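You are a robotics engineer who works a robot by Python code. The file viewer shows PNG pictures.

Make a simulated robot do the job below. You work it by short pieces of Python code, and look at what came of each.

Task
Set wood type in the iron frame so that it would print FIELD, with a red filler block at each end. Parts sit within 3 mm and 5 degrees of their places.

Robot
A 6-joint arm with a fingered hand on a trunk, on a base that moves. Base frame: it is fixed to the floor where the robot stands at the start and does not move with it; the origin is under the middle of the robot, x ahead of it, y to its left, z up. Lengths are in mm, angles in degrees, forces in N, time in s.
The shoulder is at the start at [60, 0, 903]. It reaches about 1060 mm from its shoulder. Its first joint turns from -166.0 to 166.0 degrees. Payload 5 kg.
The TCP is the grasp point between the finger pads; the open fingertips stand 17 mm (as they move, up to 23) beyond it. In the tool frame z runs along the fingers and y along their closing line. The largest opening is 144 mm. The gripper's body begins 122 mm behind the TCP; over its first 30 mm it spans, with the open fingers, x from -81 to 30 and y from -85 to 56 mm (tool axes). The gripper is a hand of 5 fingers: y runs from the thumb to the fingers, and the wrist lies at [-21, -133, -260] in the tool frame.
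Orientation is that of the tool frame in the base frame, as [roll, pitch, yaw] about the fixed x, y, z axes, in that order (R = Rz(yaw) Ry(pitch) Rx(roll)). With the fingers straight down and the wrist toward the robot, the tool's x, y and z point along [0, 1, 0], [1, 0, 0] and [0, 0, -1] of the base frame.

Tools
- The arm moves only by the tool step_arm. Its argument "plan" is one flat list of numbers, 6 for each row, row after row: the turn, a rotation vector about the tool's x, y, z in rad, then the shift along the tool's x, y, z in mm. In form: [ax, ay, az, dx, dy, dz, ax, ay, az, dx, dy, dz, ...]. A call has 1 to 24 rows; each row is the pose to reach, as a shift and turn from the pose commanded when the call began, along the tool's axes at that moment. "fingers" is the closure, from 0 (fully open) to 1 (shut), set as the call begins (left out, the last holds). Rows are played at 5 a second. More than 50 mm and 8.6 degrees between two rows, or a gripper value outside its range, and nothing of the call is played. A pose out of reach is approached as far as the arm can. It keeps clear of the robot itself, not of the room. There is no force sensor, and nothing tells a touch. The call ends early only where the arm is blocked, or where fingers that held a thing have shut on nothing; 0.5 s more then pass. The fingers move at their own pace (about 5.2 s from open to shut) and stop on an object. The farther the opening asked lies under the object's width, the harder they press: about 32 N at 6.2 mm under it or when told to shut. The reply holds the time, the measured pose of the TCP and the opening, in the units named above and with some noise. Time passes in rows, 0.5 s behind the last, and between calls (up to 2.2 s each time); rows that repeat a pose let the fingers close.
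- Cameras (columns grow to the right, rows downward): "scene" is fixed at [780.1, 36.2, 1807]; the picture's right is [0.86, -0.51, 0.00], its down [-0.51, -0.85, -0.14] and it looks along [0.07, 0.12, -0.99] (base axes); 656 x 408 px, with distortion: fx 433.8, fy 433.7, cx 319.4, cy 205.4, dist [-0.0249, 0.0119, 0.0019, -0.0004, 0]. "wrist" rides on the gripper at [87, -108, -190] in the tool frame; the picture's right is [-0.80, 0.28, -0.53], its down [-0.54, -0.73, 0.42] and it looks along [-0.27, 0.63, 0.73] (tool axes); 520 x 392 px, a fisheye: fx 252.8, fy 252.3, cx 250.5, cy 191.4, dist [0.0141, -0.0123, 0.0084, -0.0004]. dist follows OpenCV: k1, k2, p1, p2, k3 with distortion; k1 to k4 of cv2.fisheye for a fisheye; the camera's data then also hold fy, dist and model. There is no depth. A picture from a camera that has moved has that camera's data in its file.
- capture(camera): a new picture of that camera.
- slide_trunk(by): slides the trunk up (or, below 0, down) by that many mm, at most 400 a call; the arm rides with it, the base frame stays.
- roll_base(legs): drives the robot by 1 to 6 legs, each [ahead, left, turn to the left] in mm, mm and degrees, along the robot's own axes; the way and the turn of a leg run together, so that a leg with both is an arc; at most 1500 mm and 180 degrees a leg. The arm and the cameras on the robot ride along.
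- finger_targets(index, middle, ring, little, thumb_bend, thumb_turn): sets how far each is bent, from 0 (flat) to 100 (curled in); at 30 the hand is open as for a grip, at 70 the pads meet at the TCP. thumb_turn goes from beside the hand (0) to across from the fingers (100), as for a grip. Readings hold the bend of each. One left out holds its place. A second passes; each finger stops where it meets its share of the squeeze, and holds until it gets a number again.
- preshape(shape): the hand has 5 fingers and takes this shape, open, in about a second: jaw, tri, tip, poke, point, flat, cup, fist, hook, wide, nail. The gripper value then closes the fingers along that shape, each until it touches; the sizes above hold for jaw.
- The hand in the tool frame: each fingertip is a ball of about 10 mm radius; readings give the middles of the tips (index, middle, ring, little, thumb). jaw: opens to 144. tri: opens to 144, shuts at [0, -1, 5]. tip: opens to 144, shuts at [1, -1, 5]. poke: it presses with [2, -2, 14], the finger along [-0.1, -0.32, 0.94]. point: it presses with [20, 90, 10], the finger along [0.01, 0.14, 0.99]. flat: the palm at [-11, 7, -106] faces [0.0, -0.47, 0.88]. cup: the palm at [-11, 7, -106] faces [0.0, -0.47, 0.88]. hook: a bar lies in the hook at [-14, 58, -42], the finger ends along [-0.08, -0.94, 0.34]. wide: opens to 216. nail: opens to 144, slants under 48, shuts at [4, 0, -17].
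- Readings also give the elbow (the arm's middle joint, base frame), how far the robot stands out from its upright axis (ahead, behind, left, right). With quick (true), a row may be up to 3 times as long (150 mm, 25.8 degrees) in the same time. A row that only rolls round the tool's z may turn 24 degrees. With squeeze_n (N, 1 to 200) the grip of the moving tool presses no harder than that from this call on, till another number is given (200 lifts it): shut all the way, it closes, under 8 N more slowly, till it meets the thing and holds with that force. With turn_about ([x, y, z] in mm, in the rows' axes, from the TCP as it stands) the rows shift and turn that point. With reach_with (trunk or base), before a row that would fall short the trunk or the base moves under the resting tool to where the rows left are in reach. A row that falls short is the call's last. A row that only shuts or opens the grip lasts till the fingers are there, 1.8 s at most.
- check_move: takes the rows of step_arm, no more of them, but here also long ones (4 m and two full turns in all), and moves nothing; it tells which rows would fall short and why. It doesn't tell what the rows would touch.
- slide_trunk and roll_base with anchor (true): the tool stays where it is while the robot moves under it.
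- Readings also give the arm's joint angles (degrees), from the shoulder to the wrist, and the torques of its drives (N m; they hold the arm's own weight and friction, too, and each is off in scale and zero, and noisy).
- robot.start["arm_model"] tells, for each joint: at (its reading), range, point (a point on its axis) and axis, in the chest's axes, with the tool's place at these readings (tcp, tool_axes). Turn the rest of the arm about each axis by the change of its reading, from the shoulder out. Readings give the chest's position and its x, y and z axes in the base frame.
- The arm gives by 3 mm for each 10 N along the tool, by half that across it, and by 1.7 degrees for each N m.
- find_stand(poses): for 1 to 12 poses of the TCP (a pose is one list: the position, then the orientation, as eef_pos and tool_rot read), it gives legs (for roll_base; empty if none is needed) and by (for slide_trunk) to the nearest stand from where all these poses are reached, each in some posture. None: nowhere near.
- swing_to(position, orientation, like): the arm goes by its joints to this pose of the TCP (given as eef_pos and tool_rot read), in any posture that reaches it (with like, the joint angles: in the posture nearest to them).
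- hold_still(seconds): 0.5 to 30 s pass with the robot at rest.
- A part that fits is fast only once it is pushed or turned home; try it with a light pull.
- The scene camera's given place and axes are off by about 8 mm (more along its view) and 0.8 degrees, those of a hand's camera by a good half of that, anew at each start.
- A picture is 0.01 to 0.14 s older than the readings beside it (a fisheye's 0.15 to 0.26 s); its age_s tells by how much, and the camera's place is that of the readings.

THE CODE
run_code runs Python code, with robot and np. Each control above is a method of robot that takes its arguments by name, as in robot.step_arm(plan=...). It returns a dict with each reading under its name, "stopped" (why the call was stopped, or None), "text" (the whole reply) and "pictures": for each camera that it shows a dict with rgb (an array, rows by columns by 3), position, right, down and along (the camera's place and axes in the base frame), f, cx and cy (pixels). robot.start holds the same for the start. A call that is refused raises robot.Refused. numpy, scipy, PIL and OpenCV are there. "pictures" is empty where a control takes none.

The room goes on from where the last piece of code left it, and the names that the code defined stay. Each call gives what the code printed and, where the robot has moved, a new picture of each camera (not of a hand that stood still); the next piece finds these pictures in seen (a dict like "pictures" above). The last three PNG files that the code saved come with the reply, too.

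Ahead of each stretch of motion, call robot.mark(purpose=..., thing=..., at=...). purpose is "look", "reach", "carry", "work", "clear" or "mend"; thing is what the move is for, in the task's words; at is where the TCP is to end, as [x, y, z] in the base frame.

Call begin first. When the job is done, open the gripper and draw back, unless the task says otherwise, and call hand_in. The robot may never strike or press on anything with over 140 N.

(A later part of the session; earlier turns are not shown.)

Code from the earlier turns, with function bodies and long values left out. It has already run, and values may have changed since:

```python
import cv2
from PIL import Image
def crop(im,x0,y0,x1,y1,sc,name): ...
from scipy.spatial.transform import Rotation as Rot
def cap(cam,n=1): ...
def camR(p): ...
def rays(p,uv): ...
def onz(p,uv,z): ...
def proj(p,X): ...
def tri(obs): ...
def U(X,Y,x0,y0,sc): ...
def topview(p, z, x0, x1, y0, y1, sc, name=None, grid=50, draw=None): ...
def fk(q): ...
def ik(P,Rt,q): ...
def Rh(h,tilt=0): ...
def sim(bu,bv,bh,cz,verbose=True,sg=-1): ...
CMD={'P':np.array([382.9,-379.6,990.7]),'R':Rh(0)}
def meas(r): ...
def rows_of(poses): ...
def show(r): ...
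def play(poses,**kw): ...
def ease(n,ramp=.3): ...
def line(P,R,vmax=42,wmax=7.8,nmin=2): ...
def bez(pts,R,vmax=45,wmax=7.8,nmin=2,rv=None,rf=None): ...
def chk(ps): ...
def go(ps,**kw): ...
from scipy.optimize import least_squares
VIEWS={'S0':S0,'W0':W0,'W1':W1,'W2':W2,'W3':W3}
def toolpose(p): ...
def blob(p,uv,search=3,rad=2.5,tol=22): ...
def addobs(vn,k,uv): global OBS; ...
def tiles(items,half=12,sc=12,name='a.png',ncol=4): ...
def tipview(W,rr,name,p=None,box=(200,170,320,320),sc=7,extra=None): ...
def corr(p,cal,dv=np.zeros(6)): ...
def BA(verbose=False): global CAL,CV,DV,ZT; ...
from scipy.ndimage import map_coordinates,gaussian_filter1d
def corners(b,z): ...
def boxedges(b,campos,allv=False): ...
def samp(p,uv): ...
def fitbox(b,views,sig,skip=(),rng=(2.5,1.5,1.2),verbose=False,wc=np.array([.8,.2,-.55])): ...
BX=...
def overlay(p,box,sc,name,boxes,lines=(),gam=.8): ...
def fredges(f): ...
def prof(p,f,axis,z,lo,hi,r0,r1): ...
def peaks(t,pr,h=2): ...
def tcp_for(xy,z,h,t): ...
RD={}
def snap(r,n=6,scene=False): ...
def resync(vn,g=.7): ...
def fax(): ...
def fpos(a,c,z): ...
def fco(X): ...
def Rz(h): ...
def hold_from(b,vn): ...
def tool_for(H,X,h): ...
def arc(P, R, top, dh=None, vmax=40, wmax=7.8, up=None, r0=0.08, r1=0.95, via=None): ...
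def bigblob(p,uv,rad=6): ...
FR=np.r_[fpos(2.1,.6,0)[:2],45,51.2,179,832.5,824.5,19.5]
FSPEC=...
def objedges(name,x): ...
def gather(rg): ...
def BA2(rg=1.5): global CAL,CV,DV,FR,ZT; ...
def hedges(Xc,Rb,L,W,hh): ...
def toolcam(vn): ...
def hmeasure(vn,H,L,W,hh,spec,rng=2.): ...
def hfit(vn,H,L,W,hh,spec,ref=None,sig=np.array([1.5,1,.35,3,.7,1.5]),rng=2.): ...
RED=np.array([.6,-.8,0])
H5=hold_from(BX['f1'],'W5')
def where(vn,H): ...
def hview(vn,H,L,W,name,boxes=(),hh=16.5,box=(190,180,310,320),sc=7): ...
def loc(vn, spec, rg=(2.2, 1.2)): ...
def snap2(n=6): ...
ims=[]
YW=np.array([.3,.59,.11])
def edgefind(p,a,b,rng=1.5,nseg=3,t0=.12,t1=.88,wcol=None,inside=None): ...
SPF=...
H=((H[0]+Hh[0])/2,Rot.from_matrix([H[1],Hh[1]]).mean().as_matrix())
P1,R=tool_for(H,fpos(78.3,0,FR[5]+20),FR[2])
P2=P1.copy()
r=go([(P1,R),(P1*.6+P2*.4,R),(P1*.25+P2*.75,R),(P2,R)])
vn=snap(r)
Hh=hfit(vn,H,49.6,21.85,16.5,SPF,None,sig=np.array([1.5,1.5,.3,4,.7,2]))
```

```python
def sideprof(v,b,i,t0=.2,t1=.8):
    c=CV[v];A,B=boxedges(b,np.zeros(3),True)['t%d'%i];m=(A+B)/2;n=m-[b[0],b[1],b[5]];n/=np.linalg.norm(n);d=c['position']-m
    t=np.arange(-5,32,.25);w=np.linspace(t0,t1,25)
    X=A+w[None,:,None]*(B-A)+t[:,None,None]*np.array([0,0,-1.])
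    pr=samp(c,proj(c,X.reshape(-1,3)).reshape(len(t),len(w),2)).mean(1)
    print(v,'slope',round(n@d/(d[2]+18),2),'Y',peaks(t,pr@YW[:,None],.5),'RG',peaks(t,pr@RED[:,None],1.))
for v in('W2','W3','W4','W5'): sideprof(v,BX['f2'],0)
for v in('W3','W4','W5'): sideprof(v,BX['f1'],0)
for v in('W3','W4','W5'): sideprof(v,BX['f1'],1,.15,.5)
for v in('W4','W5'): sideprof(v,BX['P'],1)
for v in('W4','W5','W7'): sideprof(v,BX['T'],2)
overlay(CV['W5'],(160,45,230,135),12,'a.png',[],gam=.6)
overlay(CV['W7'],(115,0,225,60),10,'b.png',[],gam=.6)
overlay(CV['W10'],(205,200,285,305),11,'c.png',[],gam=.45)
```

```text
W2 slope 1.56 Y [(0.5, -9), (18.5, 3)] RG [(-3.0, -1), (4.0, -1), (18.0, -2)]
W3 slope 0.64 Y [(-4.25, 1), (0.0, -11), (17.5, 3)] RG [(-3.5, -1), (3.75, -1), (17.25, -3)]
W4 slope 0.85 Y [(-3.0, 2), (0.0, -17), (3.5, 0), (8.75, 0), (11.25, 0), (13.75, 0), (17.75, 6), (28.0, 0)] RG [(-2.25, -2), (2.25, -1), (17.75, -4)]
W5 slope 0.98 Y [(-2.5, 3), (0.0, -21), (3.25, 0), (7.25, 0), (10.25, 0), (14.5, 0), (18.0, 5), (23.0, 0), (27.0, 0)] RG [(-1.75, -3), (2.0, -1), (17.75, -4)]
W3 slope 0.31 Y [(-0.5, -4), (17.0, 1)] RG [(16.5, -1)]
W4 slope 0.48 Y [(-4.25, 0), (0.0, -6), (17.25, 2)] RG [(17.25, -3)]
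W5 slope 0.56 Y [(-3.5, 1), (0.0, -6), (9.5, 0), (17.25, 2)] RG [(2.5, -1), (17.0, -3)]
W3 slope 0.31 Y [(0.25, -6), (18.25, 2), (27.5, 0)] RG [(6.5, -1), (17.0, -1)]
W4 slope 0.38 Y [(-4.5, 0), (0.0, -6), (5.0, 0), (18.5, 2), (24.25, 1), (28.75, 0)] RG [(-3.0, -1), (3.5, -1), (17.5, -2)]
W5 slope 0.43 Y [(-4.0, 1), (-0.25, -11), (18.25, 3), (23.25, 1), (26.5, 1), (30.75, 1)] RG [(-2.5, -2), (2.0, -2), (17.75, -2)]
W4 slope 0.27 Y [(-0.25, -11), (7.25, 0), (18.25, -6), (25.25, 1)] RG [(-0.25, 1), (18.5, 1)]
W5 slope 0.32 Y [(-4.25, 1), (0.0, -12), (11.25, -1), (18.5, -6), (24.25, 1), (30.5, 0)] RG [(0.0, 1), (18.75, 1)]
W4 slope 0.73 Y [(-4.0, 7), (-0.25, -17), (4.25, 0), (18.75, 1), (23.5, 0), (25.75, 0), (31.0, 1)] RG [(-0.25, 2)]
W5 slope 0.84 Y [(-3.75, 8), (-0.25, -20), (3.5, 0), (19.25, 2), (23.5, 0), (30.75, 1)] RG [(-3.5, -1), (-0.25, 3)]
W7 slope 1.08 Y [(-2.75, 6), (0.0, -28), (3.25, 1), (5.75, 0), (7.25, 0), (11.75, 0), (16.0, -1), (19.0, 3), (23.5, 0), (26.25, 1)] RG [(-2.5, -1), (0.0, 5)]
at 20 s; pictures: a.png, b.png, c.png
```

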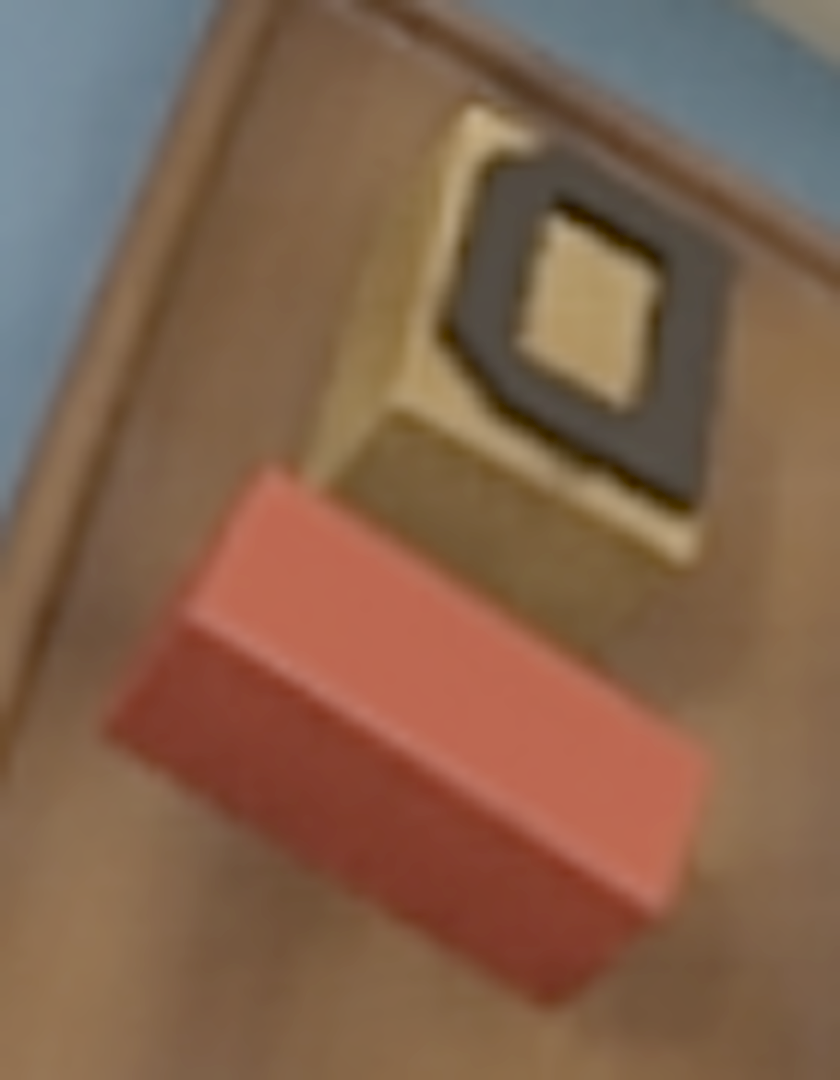

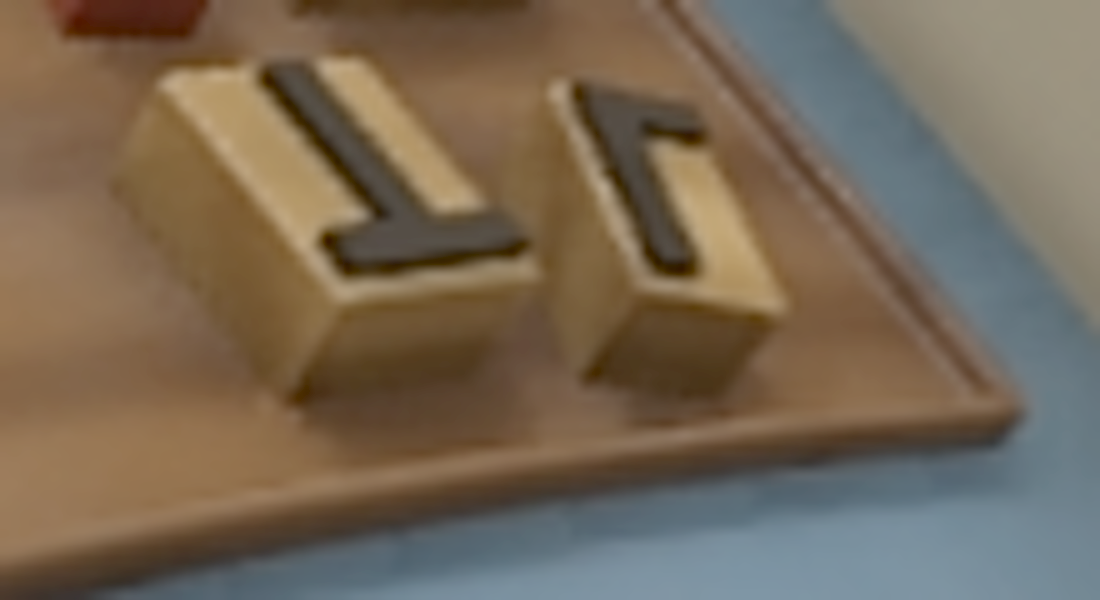

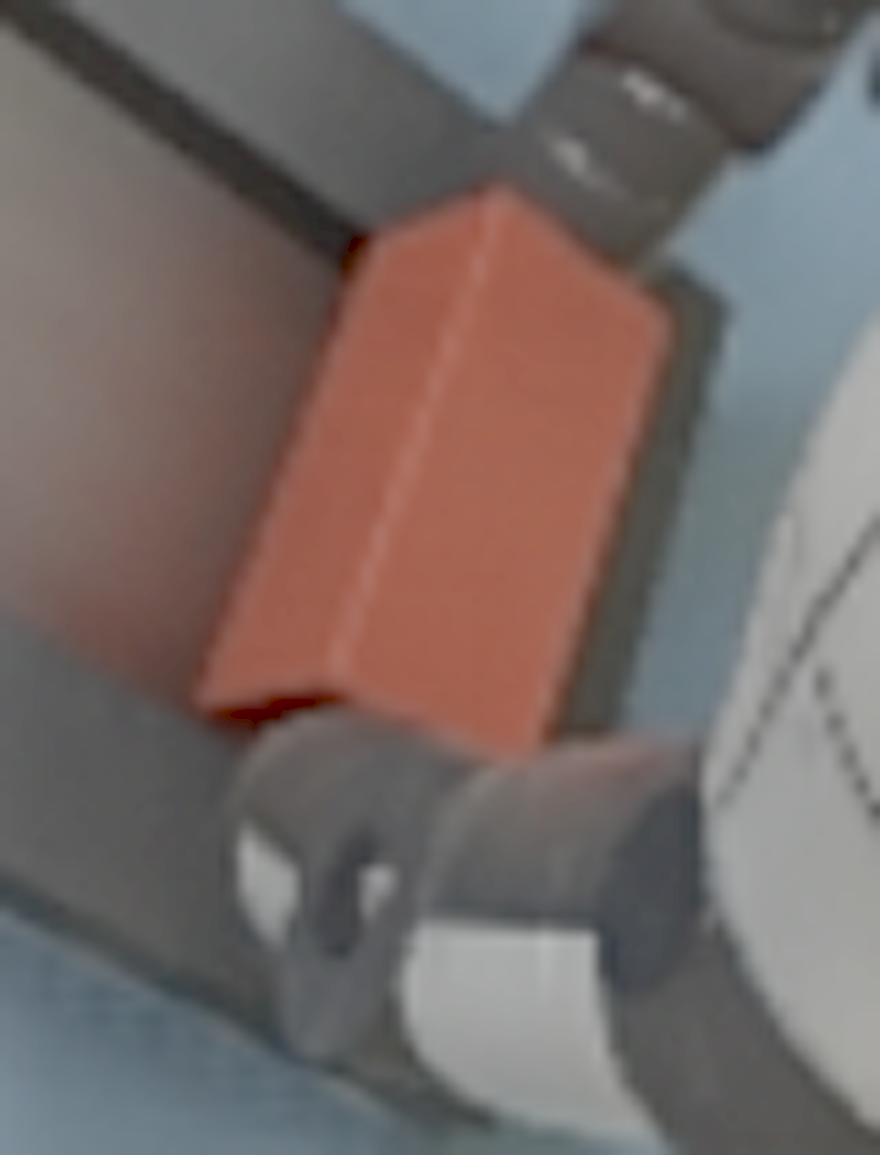

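```python
def track(va,vb,uv,hw=4):
    g=np.mgrid[-hw:hw+.1:.5,-hw:hw+.1:.5];q=np.stack([g[1]+uv[0],g[0]+uv[1]],-1);A=samp(VIEWS[va],q)@YW;A=(A-A.mean())/A.std()
    def res(d):
        B=samp(VIEWS[vb],q+d)@YW;return (A-(B-B.mean())/B.std()).ravel()
    return least_squares(res,[0.01,0.01],diff_step=None).x
feat={'idx_hl':U(565,150,205,200,11),'idx_hl2':U(650,90,205,200,11),'nail':U(270,900,205,200,11),'thumbwhite':U(410,925,205,200,11),'near_top':U(330,690,205,200,11),'near_bot':U(205,700,205,200,11),'far_top':U(500,190,205,200,11),'palm':(344,207)}
for k,uv in feat.items(): print(k,track('W6','W7',uv),track('W7','W9',uv),track('W9','W10',uv))
for v in('W8','W10'):
    P,R=CV[v]['tool'];c=RD[v]['cmd'];print(v,Rz(-FR[2])@(P-c['P']),Rz(-FR[2])@np.degrees(Rot.from_matrix(R@c['R'].T).as_rotvec()))
# contact wrench from torques
q=np.array(RD['W10']['joint angles']);p,R,pts,axs=fk(q);idx=[0,1,3,4,5,6]
dt=np.array(RD['W10']['joint torques'])-np.mean([RD[v]['joint torques'] for v in('W7','W8')],0)
J=np.array([np.cross(axs[i],p-pts[i])/1000 for i in idx]);F=np.linalg.lstsq(J,-dt[idx],rcond=None)[0];print('F',F,Rz(-FR[2])@F,J@F+dt[idx])
def frameview(v,z,a0,a1,c0,c1,sc,name=None,gam=.6,marks=True):
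    a=a0+(np.arange(int((a1-a0)*sc))+.5)/sc;c=c1-(np.arange(int((c1-c0)*sc))+.5)/sc;u,w=fax()
    X=fpos(0,0,z)+c[:,None,None]*u+a[None,:,None]*w;p=CV[v] if isinstance(v,str) else v
    im=samp(p,proj(p,X.reshape(-1,3)).reshape(len(c),len(a),2));im=(255*np.clip(im/255,0,1)**gam).astype(np.uint8).copy()
    if marks:
        for aa in np.arange(np.ceil(a0/5)*5,a1,5):
            for cc in(-FR[3]/2,FR[3]/2): cv2.circle(im,(int((aa-a0)*sc),int((c1-cc)*sc)),1,(0,255,0),-1)
            if aa%10==0: cv2.putText(im,str(int(aa)),(int((aa-a0)*sc)+2,12),0,.4,(255,255,0),1);cv2.line(im,(int((aa-a0)*sc),0),(int((aa-a0)*sc),18),(255,255,0),1)
    if name:Image.fromarray(im).save(name)
    return im
_=frameview('W10',FR[5],40,120,-45,50,11,'a.png',gam=.5)
```

```text
idx_hl [-0.45 -0.55] [0.06 0.05] [ 0.02 -0.06]
idx_hl2 [-0.35 -0.41] [-0.05 -0.13] [0.29 0.49]
nail [ 0.09 -0.33] [1.92 0.96] [-1.02 -0.24]
thumbwhite [ 0.16 -0.  ] [1.3  1.14] [-0.81 -0.12]
near_top [ 0.14 -0.17] [1.58 0.85] [-0.87 -0.22]
near_bot [ 3.11 -0.88] [1.69 0.87] [-0.57 -0.41]
far_top [0.01 0.3 ] [0.29 0.05] [0.02 0.01]
palm [-0.04 -0.02] [-0.32  0.22] [ 0.08 -0.12]
W8 [0.27 1.73 0.7 ] [0.06 0.15 0.33]
W10 [0.37 1.3  3.98] [-0.15 -0.17  0.31]
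F [-1.   -0.77  8.02] [-1.25  0.16  8.02] [ 0.05  0.11 -0.16 -0.09  0.27  0.03]
at 20 s; pictures: a.png
```

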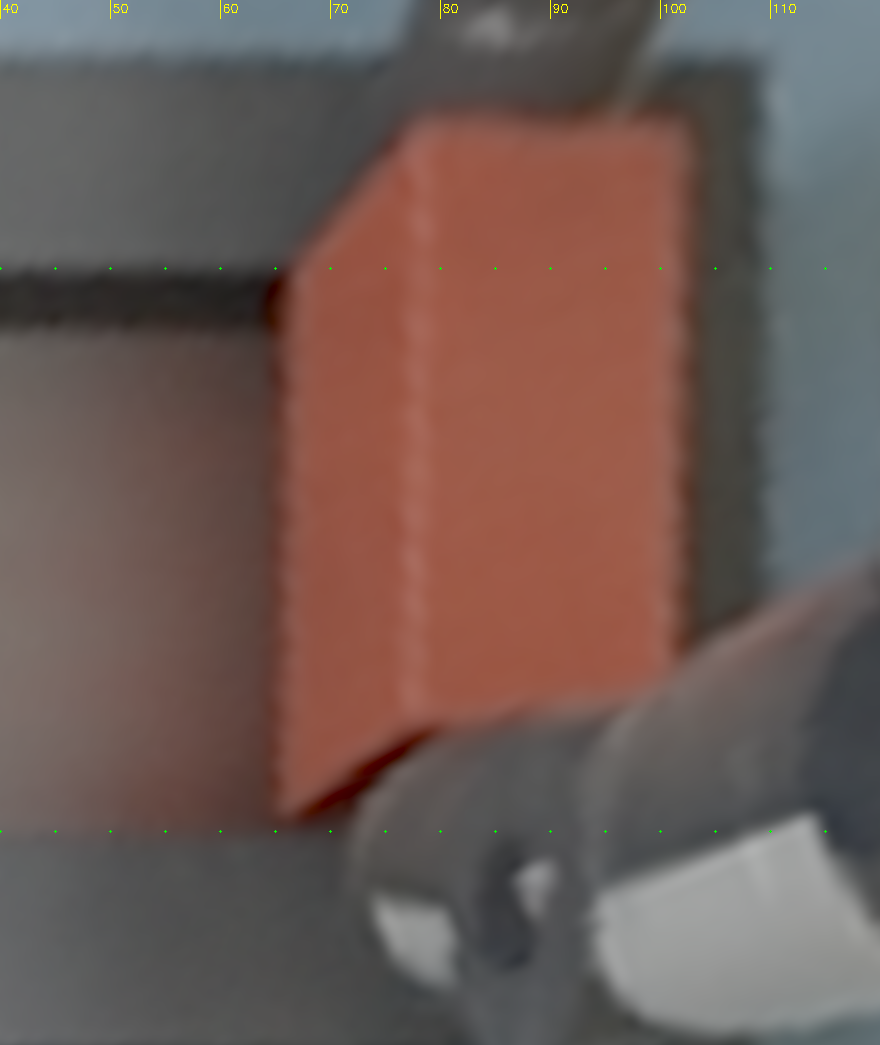

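```python
u_,v_=fax();P0=CMD['P'].copy();R=CMD['R'];Z=np.array([0,0,1.])
robot.mark(purpose='carry',thing='red filler block',at=list(P0-1.0*u_))
r=go([(P0+3*Z-.3*u_,R),(P0+3*Z-1.1*u_,R),(P0+2*Z-1.1*u_,R),(P0+.5*Z-1.0*u_,R)]);vn=snap(r);loc(vn,FSPEC['W7'])
Hh=hfit(vn,H,49.9,22.2,18,SPF,None,sig=np.array([1.5,1.5,.3,4,.7,2]));where(vn,Hh)
_=frameview(vn,FR[5],40,120,-45,50,11,'a.png',gam=.5)
```

```text
stopped None
time 20.9
eef_pos [1002.3, -53.9, 851.1]
tool_rot [179.6, 9.7, 132.9]
opening 45.0
bend [57.0, 100.0, 100.0, 100.0, 57.0, 100.0]
fingertips [[0.1, 31.7, 6.0], [-12.5, -2.6, -82.9], [-36.3, -5.6, -93.2], [-52.2, -8.3, -99.9], [-1.3, -34.1, 4.7]]
joint angles [3.5, 9.2, 0.0, 105.2, 23.8, 43.9, -84.3]
joint torques [-2.28, -23.03, -1.34, -13.75, 0.95, -0.43, -0.02]
chest position [345.8, -95.7, 901.8]
robot x, y, heading [346.3, -95.0, -0.3]
cmd [1003.72  -55.62  849.1 ] err [-1.42  1.72  2.  ] [-0.07 -0.22 -0.17]
W11 [('bl', [0.1, 0.5]), ('red2', [-0.5, 0.6]), ('yel2', [-0.5, 0.6]), ('wh3', [-0.6, 0.4]), ('bl2', [-0.3, 0.7]), ('grn2', [-0.3, 0.6])]
W11 dv [ 0.08 -0.02 -0.04 -0.03  0.34  0.78] n 32 rms 0.51 tool [1003.29  -53.54  852.61]
W11 shift(len,left,up)/rot [-0.17 -0.19 -0.04 -1.2  -0.04 -1.02] res [ 0.6 -0.3 -0.4  0.2  0.2  0.2  1.  -0.  -0.7 -0.3  0.7  0.2 -0.2  0.8  0.1 -0.3]
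piece along/across [76.62 -0.01] top z 850.32 foot over rail -2.28 roll,pitch,yaw [-1.33 -0.27 -1.22]
at 21 s; pictures: scene, wrist, a.png
```

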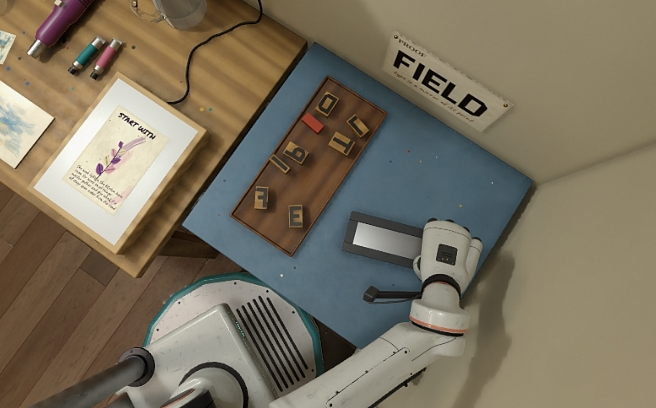

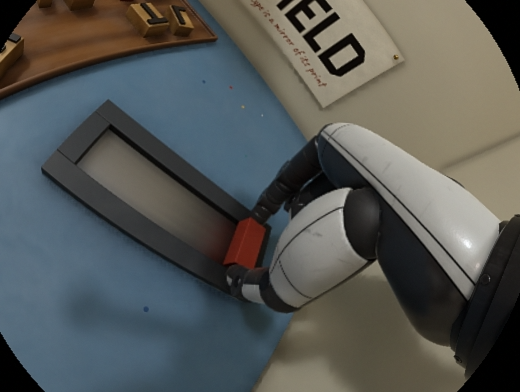

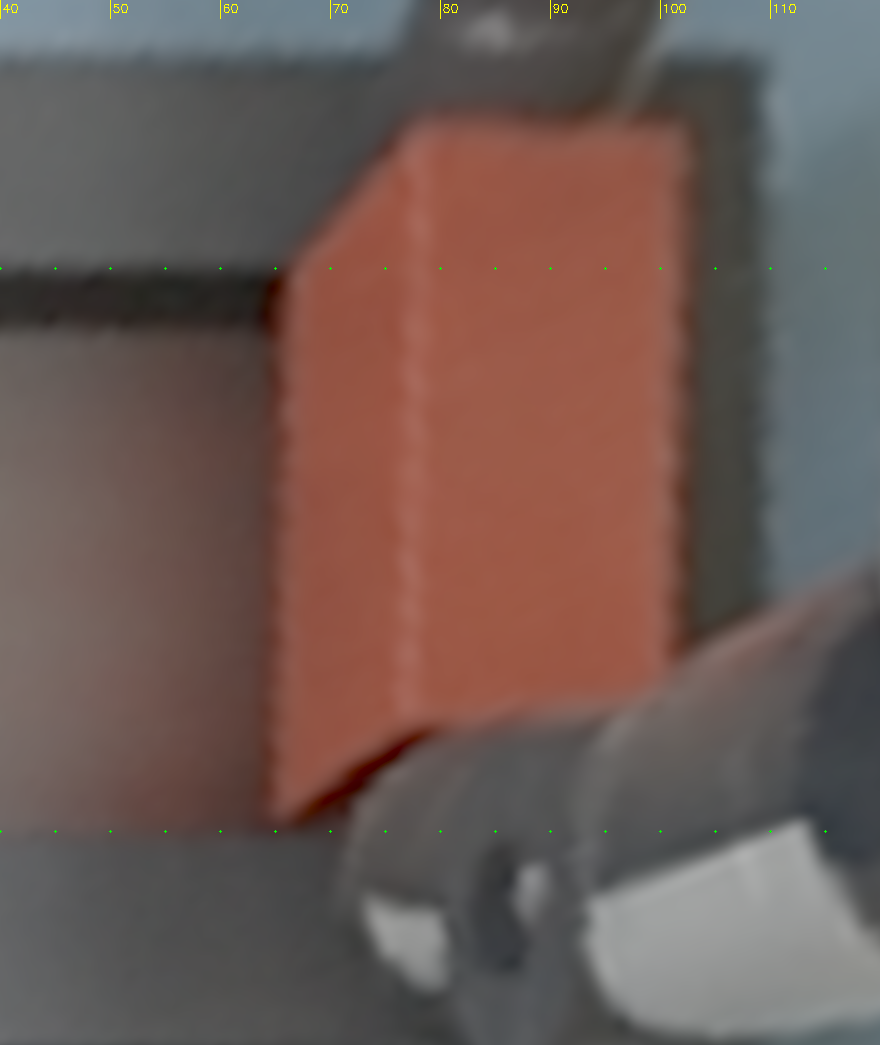

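```python
P0=CMD['P'].copy();R=Rz(.8)@CMD['R'];P1=P0+4.3*Z+.1*u_
robot.mark(purpose='mend',thing='red filler block',at=list(P1))
r=go([(P0*.4+P1*.6,R),(P1,R)]);vn=snap(r);loc(vn,FSPEC['W7'])
Hh=hfit(vn,H,49.9,22.2,18,SPF,None,sig=np.array([1.5,1.5,.3,4,.7,2]));where(vn,Hh)
_=frameview(vn,FR[5],40,120,-45,50,11,'a.png',gam=.5)
```

```text
stopped None
time 21.5
eef_pos [1003.8, -53.7, 852.6]
tool_rot [179.5, 9.5, 133.9]
opening 45.0
bend [57.0, 100.0, 100.0, 100.0, 57.0, 100.0]
fingertips [[0.1, 31.7, 6.0], [-12.5, -2.6, -82.9], [-36.3, -5.6, -93.2], [-52.2, -8.3, -99.9], [0.4, -34.3, 3.7]]
joint angles [3.7, 9.3, 0.0, 105.0, 24.0, 44.7, -85.8]
joint torques [-0.93, -26.33, -1.41, -16.65, 1.45, -0.8, -0.01]
chest position [346.0, -95.7, 901.6]
robot x, y, heading [346.3, -95.0, -0.3]
cmd [1003.79  -55.55  853.4 ] err [ 0.01  1.85 -0.8 ] [ 0.15 -0.15  0.04]
W12 [('bl', [0.3, 0.3]), ('red2', [-0.4, -0.3]), ('yel2', [-0.4, -0.2]), ('wh3', [-0.7, -0.4]), ('bl2', [-0.4, -0.5]), ('grn2', [-0.4, -0.2])]
W12 dv [-0.02 -0.1  -0.18  0.02 -0.09 -0.12] n 32 rms 0.49 tool [1003.42  -53.77  852.67]
W12 shift(len,left,up)/rot [-0.22  0.04 -0.03 -1.11 -0.13 -1.31] res [ 0.4 -0.2 -0.3  0.1 -0.   0.1  1.   0.  -1.  -0.2  0.4  0.4 -0.4  0.8 -0.1 -0.1]
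piece along/across [76.64 -0.1 ] top z 850.39 foot over rail -2.21 roll,pitch,yaw [-1.27 -0.37 -0.67]
at 22 s; pictures: scene, wrist, a.png
```

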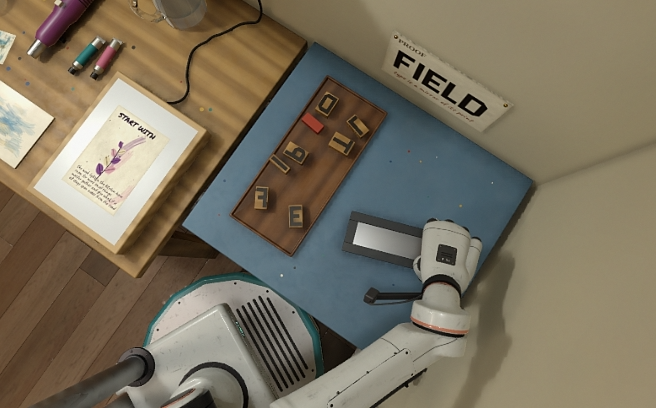

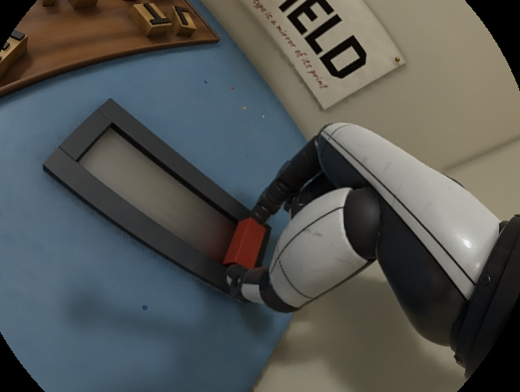

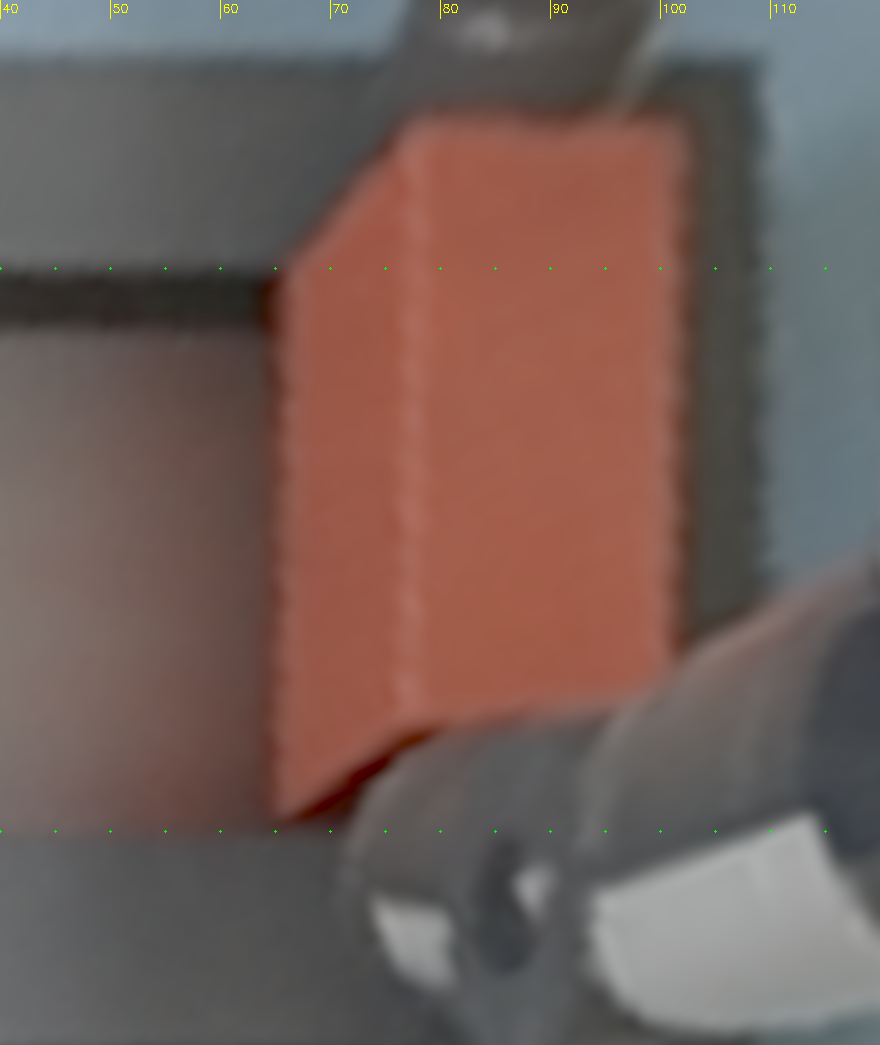

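```python
def pitched(P,R,piv,deg):
    Q=Rot.from_rotvec(-fax()[1]*np.radians(deg)).as_matrix();return piv+Q@(P-piv),Q@R
P0=CMD['P'].copy();R0=CMD['R'];piv=fpos(76.6,25,FR[5])+(P0-CV[vn]['tool'][0])
Pa,Ra=pitched(P0,R0,piv,-3)
Pb,Rb=pitched(P0,R0,piv-50*u_,-1.5)
ps=[(Pa+.7*Z,Ra),(Pa+.5*Z-.9*u_,Ra),(Pa+.2*Z-1.7*u_,Ra),(Pb-2.8*Z-1.7*u_,Rb),(P0-3.8*Z-1.5*u_,R0),(P0-4.8*Z-1.3*u_,R0)]
print([p[0] for p in ps])
robot.mark(purpose='carry',thing='red filler block',at=list(ps[-1][0]))
r=go(ps);vn=snap(r);loc(vn,FSPEC['W7'])
Hh=hfit(vn,H,49.9,22.2,18,SPF,None,sig=np.array([1.5,1.5,.3,4,.7,2]));where(vn,Hh)
_=frameview(vn,FR[5],40,120,-45,50,11,'a.png',gam=.5)
```

```text
[array([1003.07,  -56.26,  852.73]), array([1002.43,  -56.9 ,  852.53]), array([1001.86,  -57.46,  852.23]), array([1002.21,  -57.12,  851.23]), array([1002.73,  -56.61,  849.6 ]), array([1002.87,  -56.47,  848.6 ])]
stopped None
time 22.9
eef_pos [1001.6, -53.5, 852.2]
tool_rot [179.4, 9.6, 133.9]
opening 44.9
bend [57.0, 100.0, 100.0, 100.0, 57.0, 100.0]
fingertips [[-0.4, 33.3, 6.1], [-12.5, -2.6, -82.9], [-36.3, -5.6, -93.2], [-52.2, -8.3, -99.9], [-0.3, -33.6, 3.8]]
joint angles [3.9, 9.2, 0.0, 105.2, 24.4, 44.5, -86.2]
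joint torques [-0.6, -22.08, -1.35, -13.39, 0.52, -1.06, -0.12]
chest position [345.6, -95.6, 901.8]
robot x, y, heading [346.3, -94.9, -0.3]
cmd [1002.87  -56.47  848.6 ] err [-1.27  2.97  3.6 ] [ 0.14 -0.3   0.06]
W13 [('bl', [-0.3, -1.6]), ('red2', [-0.6, -1.0]), ('yel2', [-0.6, -1.2]), ('bl2', [-0.6, -1.1]), ('grn2', [-0.6, -1.3])]
W13 dv [-0.01  0.01 -0.16 -0.12 -1.59  0.09] n 32 rms 0.47 tool [1002.14  -54.81  852.59]
W13 shift(len,left,up)/rot [ 0.46  0.08 -0.02 -1.75  0.28 -1.39] res [-0.1  0.3 -0.6  0.2 -0.2  0.1  0.5  0.2 -0.7 -0.4  0.2  0.2 -0.   0.8  0.3 -0.2]
piece along/across [76.37 -1.03] top z 850.33 foot over rail -2.28 roll,pitch,yaw [-1.95 -0.05 -0.63]
at 23 s; pictures: scene, wrist, a.png
```

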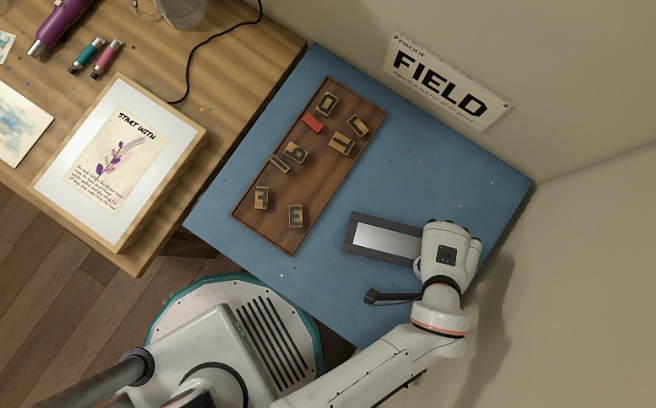

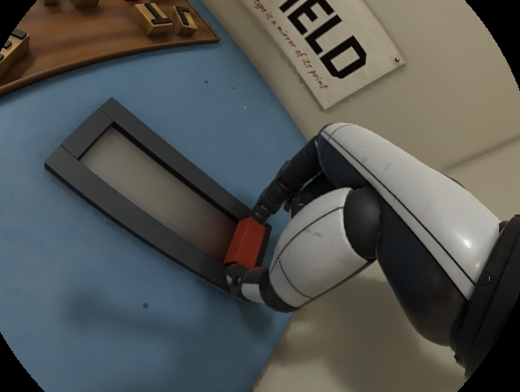

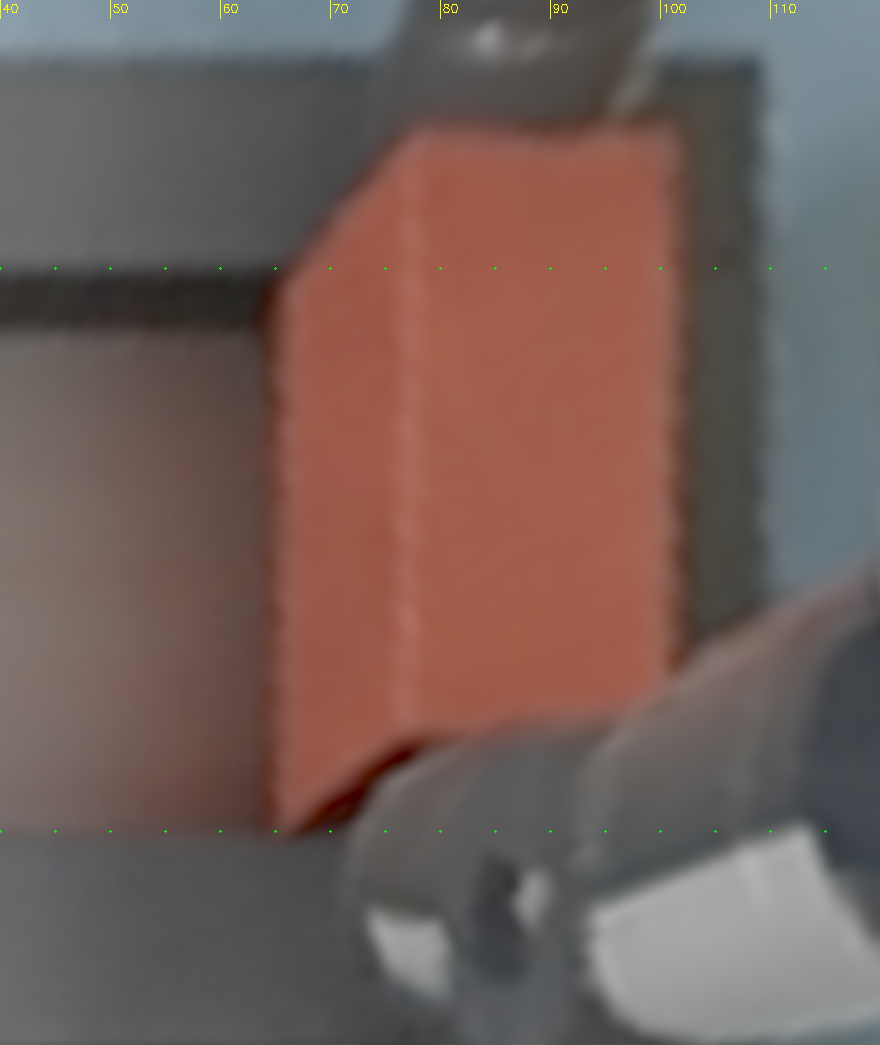

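```python
print(Hh[0])
P0=CMD['P'].copy();R0=CMD['R'];P0[2]=853.4
Pa,Ra=pitched(P0,R0,P0+33*u_-16*Z,-2.2)
ps=[(P0*.5+Pa*.5+.5*u_,Rot.from_matrix([R0,Ra]).mean().as_matrix()),(Pa+1.1*u_+.8*v_,Ra),(Pa+1.1*u_+1.3*v_-.5*Z,Ra),(Pa+1.1*u_+1.3*v_-2*Z,Ra)]
robot.mark(purpose='carry',thing='red filler block',at=list(ps[-1][0]))
r=go(ps);vn=snap(r);loc(vn,FSPEC['W7'])
Hh=hfit(vn,H,49.9,22.2,18,SPF,None,sig=np.array([1.5,1.5,.3,4,.7,2]));where(vn,Hh)
_=frameview(vn,FR[5],40,120,-45,50,11,'a.png',gam=.5)
```

```text
[-1.15  1.36  2.51]
stopped None
time 23.8
eef_pos [1002.9, -54.3, 853.3]
tool_rot [177.6, 9.6, 133.5]
opening 44.8
bend [57.0, 100.0, 100.0, 100.0, 57.0, 100.0]
fingertips [[-0.4, 33.3, 6.1], [-12.5, -2.6, -82.9], [-36.3, -5.6, -93.2], [-52.2, -8.3, -99.9], [-0.3, -33.6, 3.8]]
joint angles [4.6, 8.7, 0.0, 106.3, 28.2, 43.8, -89.3]
joint torques [-1.77, -22.54, -1.44, -14.67, 1.06, -1.06, -0.04]
chest position [345.7, -95.7, 901.8]
robot x, y, heading [346.3, -95.0, -0.3]
cmd [1004.15  -57.03  850.12] err [-1.25  2.73  3.18] [-0.18 -0.02 -0.04]
W14 [('bl', [0.1, -0.5]), ('red2', [0.1, 0.1]), ('yel2', [-0.0, -0.0]), ('wh3', [-0.4, 0.0]), ('bl2', [0.2, 0.1]), ('grn2', [-0.1, 0.1])]
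W14 dv [-0.02 -0.02  0.03 -0.3  -0.18  0.42] n 32 rms 0.53 tool [1002.8   -54.85  853.66]
W14 shift(len,left,up)/rot [-0.02  0.15 -0.01 -1.16 -0.29 -1.03] res [ 0.1  0.1 -0.4  0.2  0.4  0.2  0.4 -0.2 -0.8 -0.   0.4  0.1 -0.2  0.7  0.1 -0.4]
piece along/across [76.85 -1.05] top z 851.42 foot over rail -1.18 roll,pitch,yaw [-1.27 -2.42 -0.29]
at 24 s; pictures: scene, wrist, a.png
```

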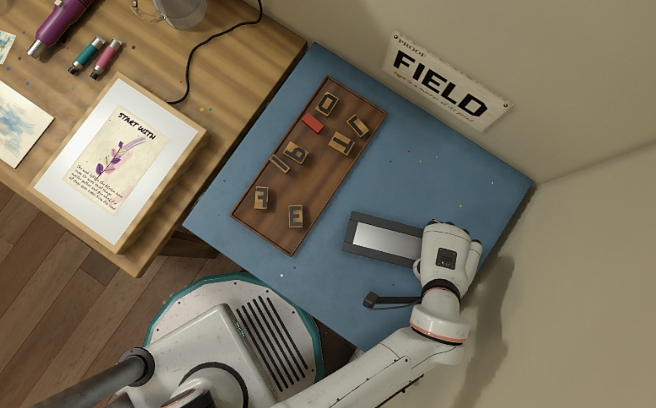

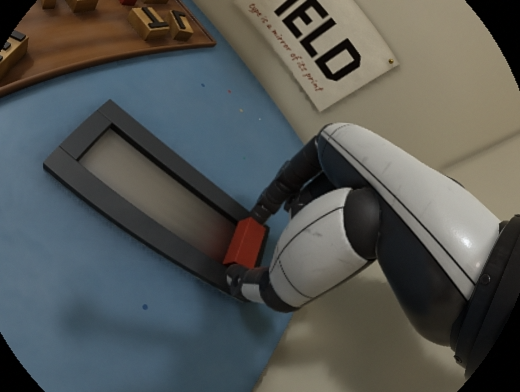

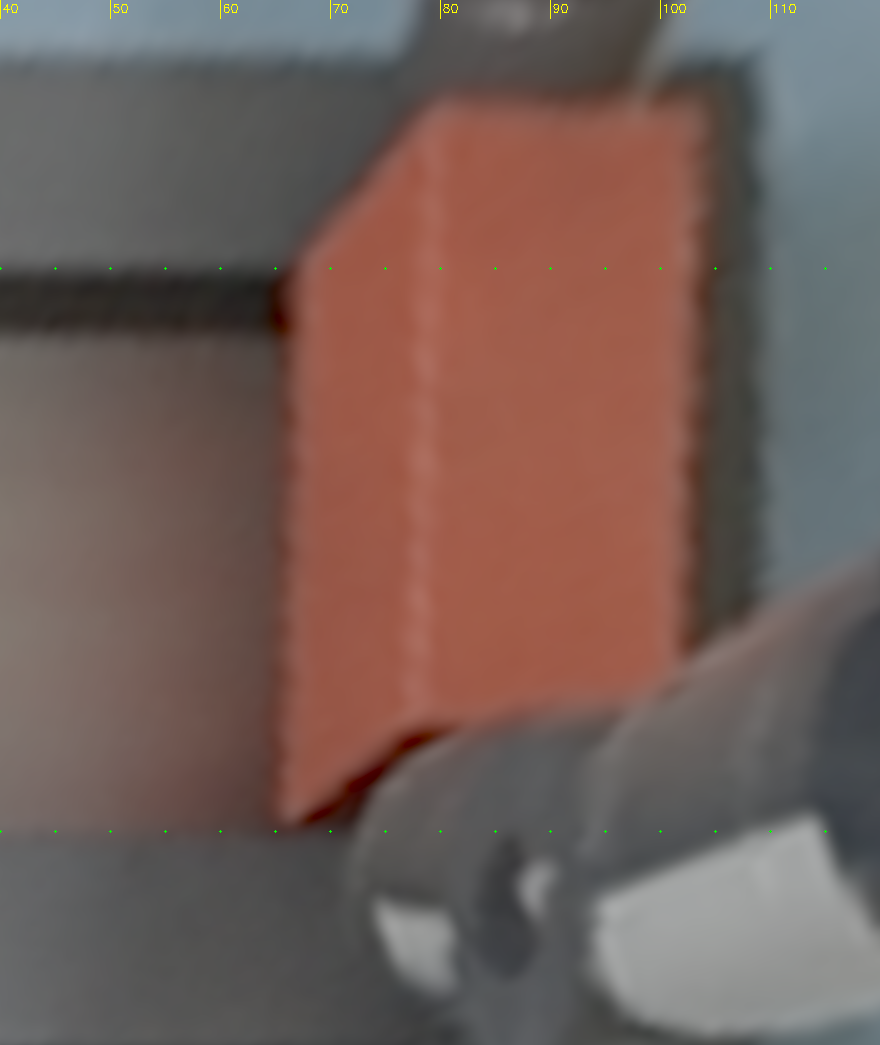

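```python
for v in('W9','W10','W11','W12','W13','W14'):
    P,R=CV[v]['tool'];print(v,[round((P+R@np.array(x))[2]-FR[5],2) for x in([0,32,20],[-4,25.5,20],[-4,-24,20],[0,-34,20])],Rot.from_matrix(R@Rh(FR[2],-10).T).as_rotvec()@Rz(FR[2])*57.3)
for k,uv in feat.items(): print(k,*[track('W9',v,uv) for v in('W10','W11','W12','W13','W14')])
for v in('W10','W11','W12','W13','W14'):
    q=np.array(RD[v]['joint angles']);p,R,pts,axs=fk(q)
    dt=np.array(RD[v]['joint torques'])-np.mean([RD[w]['joint torques'] for w in('W7','W8')],0)
    J=np.array([np.cross(axs[i],p-pts[i])/1000 for i in idx]);F=np.linalg.lstsq(J,-dt[idx],rcond=None)[0];print(v,'F far,left,up',Rz(-FR[2])@F,J@F+dt[idx])
Wl=cap('wrist',30);ims=[]
for W in(VIEWS['W9'],VIEWS['W11'],VIEWS['W13'],Wl):
    Y=W['f32']@YW;t=cv2.resize(Y[250:280,212:245],None,fx=18,fy=18,interpolation=cv2.INTER_CUBIC);ims.append((255*np.clip(t/70.,0,1)**.8).astype(np.uint8))
Image.fromarray(np.vstack([np.hstack(ims[:2]),np.hstack(ims[2:])])).save('a.png')
```

```text
W9 [np.float64(4.01), np.float64(4.65), np.float64(4.45), np.float64(3.75)] [ 0.51 -0.23  0.14]
W10 [np.float64(0.51), np.float64(1.13), np.float64(0.75), np.float64(-0.0)] [ 0.36 -0.45 -1.42]
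W11 [np.float64(0.57), np.float64(1.18), np.float64(0.75), np.float64(-0.01)] [ 0.37 -0.51 -1.92]
W12 [np.float64(0.64), np.float64(1.25), np.float64(0.81), np.float64(0.05)] [ 0.34 -0.51 -1.08]
W13 [np.float64(0.61), np.float64(1.21), np.float64(0.71), np.float64(-0.07)] [ 0.31 -0.59 -0.96]
W14 [np.float64(2.69), np.float64(3.08), np.float64(1.01), np.float64(-0.07)] [ 0.39 -2.4  -0.98]
idx_hl [ 0.02 -0.06] [-0.01 -0.05] [ 0.01 -0.01] [ 0.2  -0.31] [-0.02 -0.03]
idx_hl2 [0.29 0.49] [0.27 0.48] [0.23 0.44] [-0.03 -0.23] [-0.02 -0.08]
nail [-1.02 -0.24] [-0.94 -0.26] [-1.16 -0.43] [-1.06 -1.1 ] [-1.12 -0.77]
thumbwhite [-0.81 -0.12] [-0.68 -0.1 ] [-0.97 -0.44] [-0.88 -0.81] [-0.98 -0.65]
near_top [-0.87 -0.22] [-0.68 -0.24] [-0.92 -0.58] [-0.63 -1.34] [-0.71 -0.95]
near_bot [-0.57 -0.41] [-0.46 -0.25] [-0.63 -0.72] [-0.18 -1.32] [-0.94 -0.6 ]
far_top [0.02 0.01] [-0.05  0.02] [0.02 0.  ] [ 0.05 -0.54] [-0.06 -0.33]
palm [ 0.08 -0.12] [ 0.05 -0.09] [ 0.18 -0.16] [ 0.16 -0.13] [ 0.17 -0.14]
W10 F far,left,up [-1.25  0.16  8.02] [ 0.05  0.11 -0.16 -0.09  0.27  0.03]
W11 F far,left,up [-0.73 -0.48  6.98] [ 0.05  0.1  -0.15 -0.07  0.25 -0.04]
W12 F far,left,up [0.65 0.86 1.3 ] [ 0.25  0.17 -0.18  0.37  0.44  0.04]
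W13 F far,left,up [0.36 2.13 8.67] [ 0.11  0.11 -0.14  0.09  0.28  0.02]
W14 F far,left,up [-2.95  2.3   8.  ] [ 0.15  0.16 -0.2   0.08  0.41  0.06]
at 24 s; pictures: a.png
```

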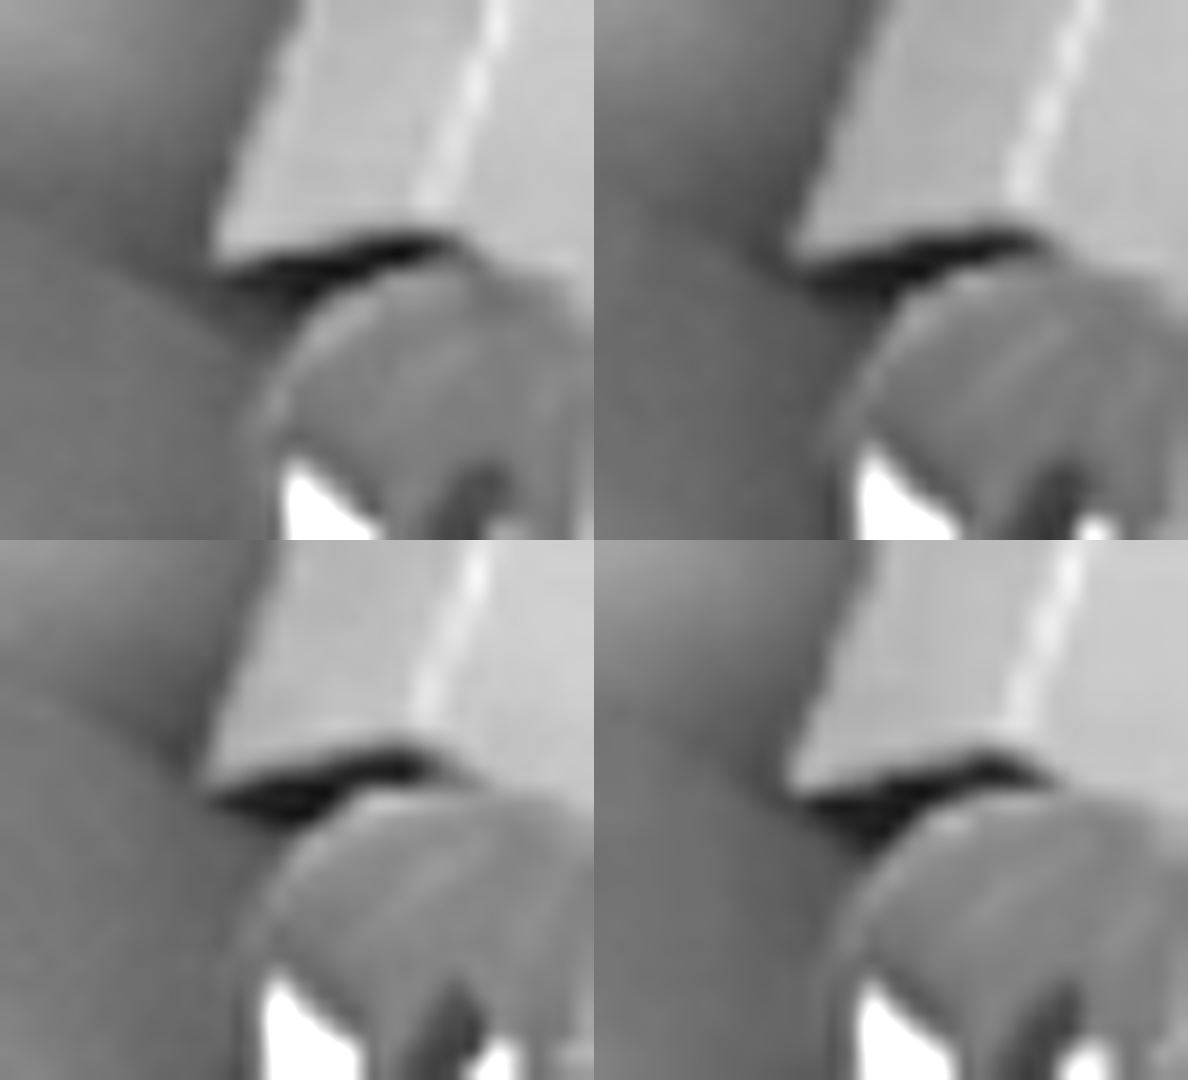

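```python
P0=CMD['P']+2*Z;R0=CMD['R'];piv=P0+R0@np.array([0,-34,20.])
ps=[pitched(P0,R0,piv,a) for a in(1.2,2.8,4.4,5.4)]
robot.mark(purpose='carry',thing='red filler block',at=list(ps[-1][0]))
r=go(ps);vn=snap(r);loc(vn,FSPEC['W7'])
Hh=hfit(vn,H,49.9,22.2,18,SPF,None,sig=np.array([1.5,1.5,.3,4,.7,2]));where(vn,Hh)
def tips(v):
    P,R=CV[v]['tool'];print(v,'index20/thumb20 over rail',[round(float((P+R@np.array(x))[2]-FR[5]),2) for x in([0,32,20],[0,-34,20])])
tips(vn)
_=frameview(vn,FR[5],40,120,-45,50,11,'a.png',gam=.5)
```

```text
stopped None
time 24.9
eef_pos [1005.2, -53.7, 853.0]
tool_rot [-177.7, 9.7, 134.2]
opening 45.5
bend [58.0, 100.0, 100.0, 100.0, 57.0, 100.0]
fingertips [[-0.4, 31.3, 5.0], [-12.5, -2.6, -82.9], [-36.3, -5.6, -93.2], [-52.2, -8.3, -99.9], [0.8, -34.1, 4.4]]
joint angles [2.7, 10.6, 0.0, 102.4, 18.4, 46.4, -81.2]
joint torques [-1.22, -20.6, -1.41, -12.59, 0.29, -0.87, -0.07]
chest position [345.5, -95.7, 901.9]
robot x, y, heading [346.3, -95.0, -0.3]
cmd [1005.45  -55.72  848.91] err [-0.25  2.02  4.09] [ 0.34 -0.58 -0.12]
W15 [('bl', [1.0, 1.0]), ('red2', [-1.5, 1.4]), ('yel2', [-1.4, 1.1]), ('wh3', [-1.4, 1.4]), ('bl2', [-1.2, 1.3]), ('grn2', [-1.1, 0.8])]
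W15 dv [ 0.59 -0.56 -0.1  -0.45  0.07  0.11] n 32 rms 0.56 tool [1004.93  -54.22  853.59]
W15 shift(len,left,up)/rot [-0.55  0.57 -0.02 -1.23 -0.52 -2.24] res [-0.1  0.5 -0.6 -0.1  0.1  0.3  0.1 -0.2 -0.7 -0.3  0.4  0.2 -0.2  0.8 -0.9  0.4]
piece along/across [77.5  0.2] top z 851.31 foot over rail -1.3 roll,pitch,yaw [-1.38  1.12 -1.63]
W15 index20/thumb20 over rail [0.5, 2.09]
at 25 s; pictures: scene, wrist, a.png
```

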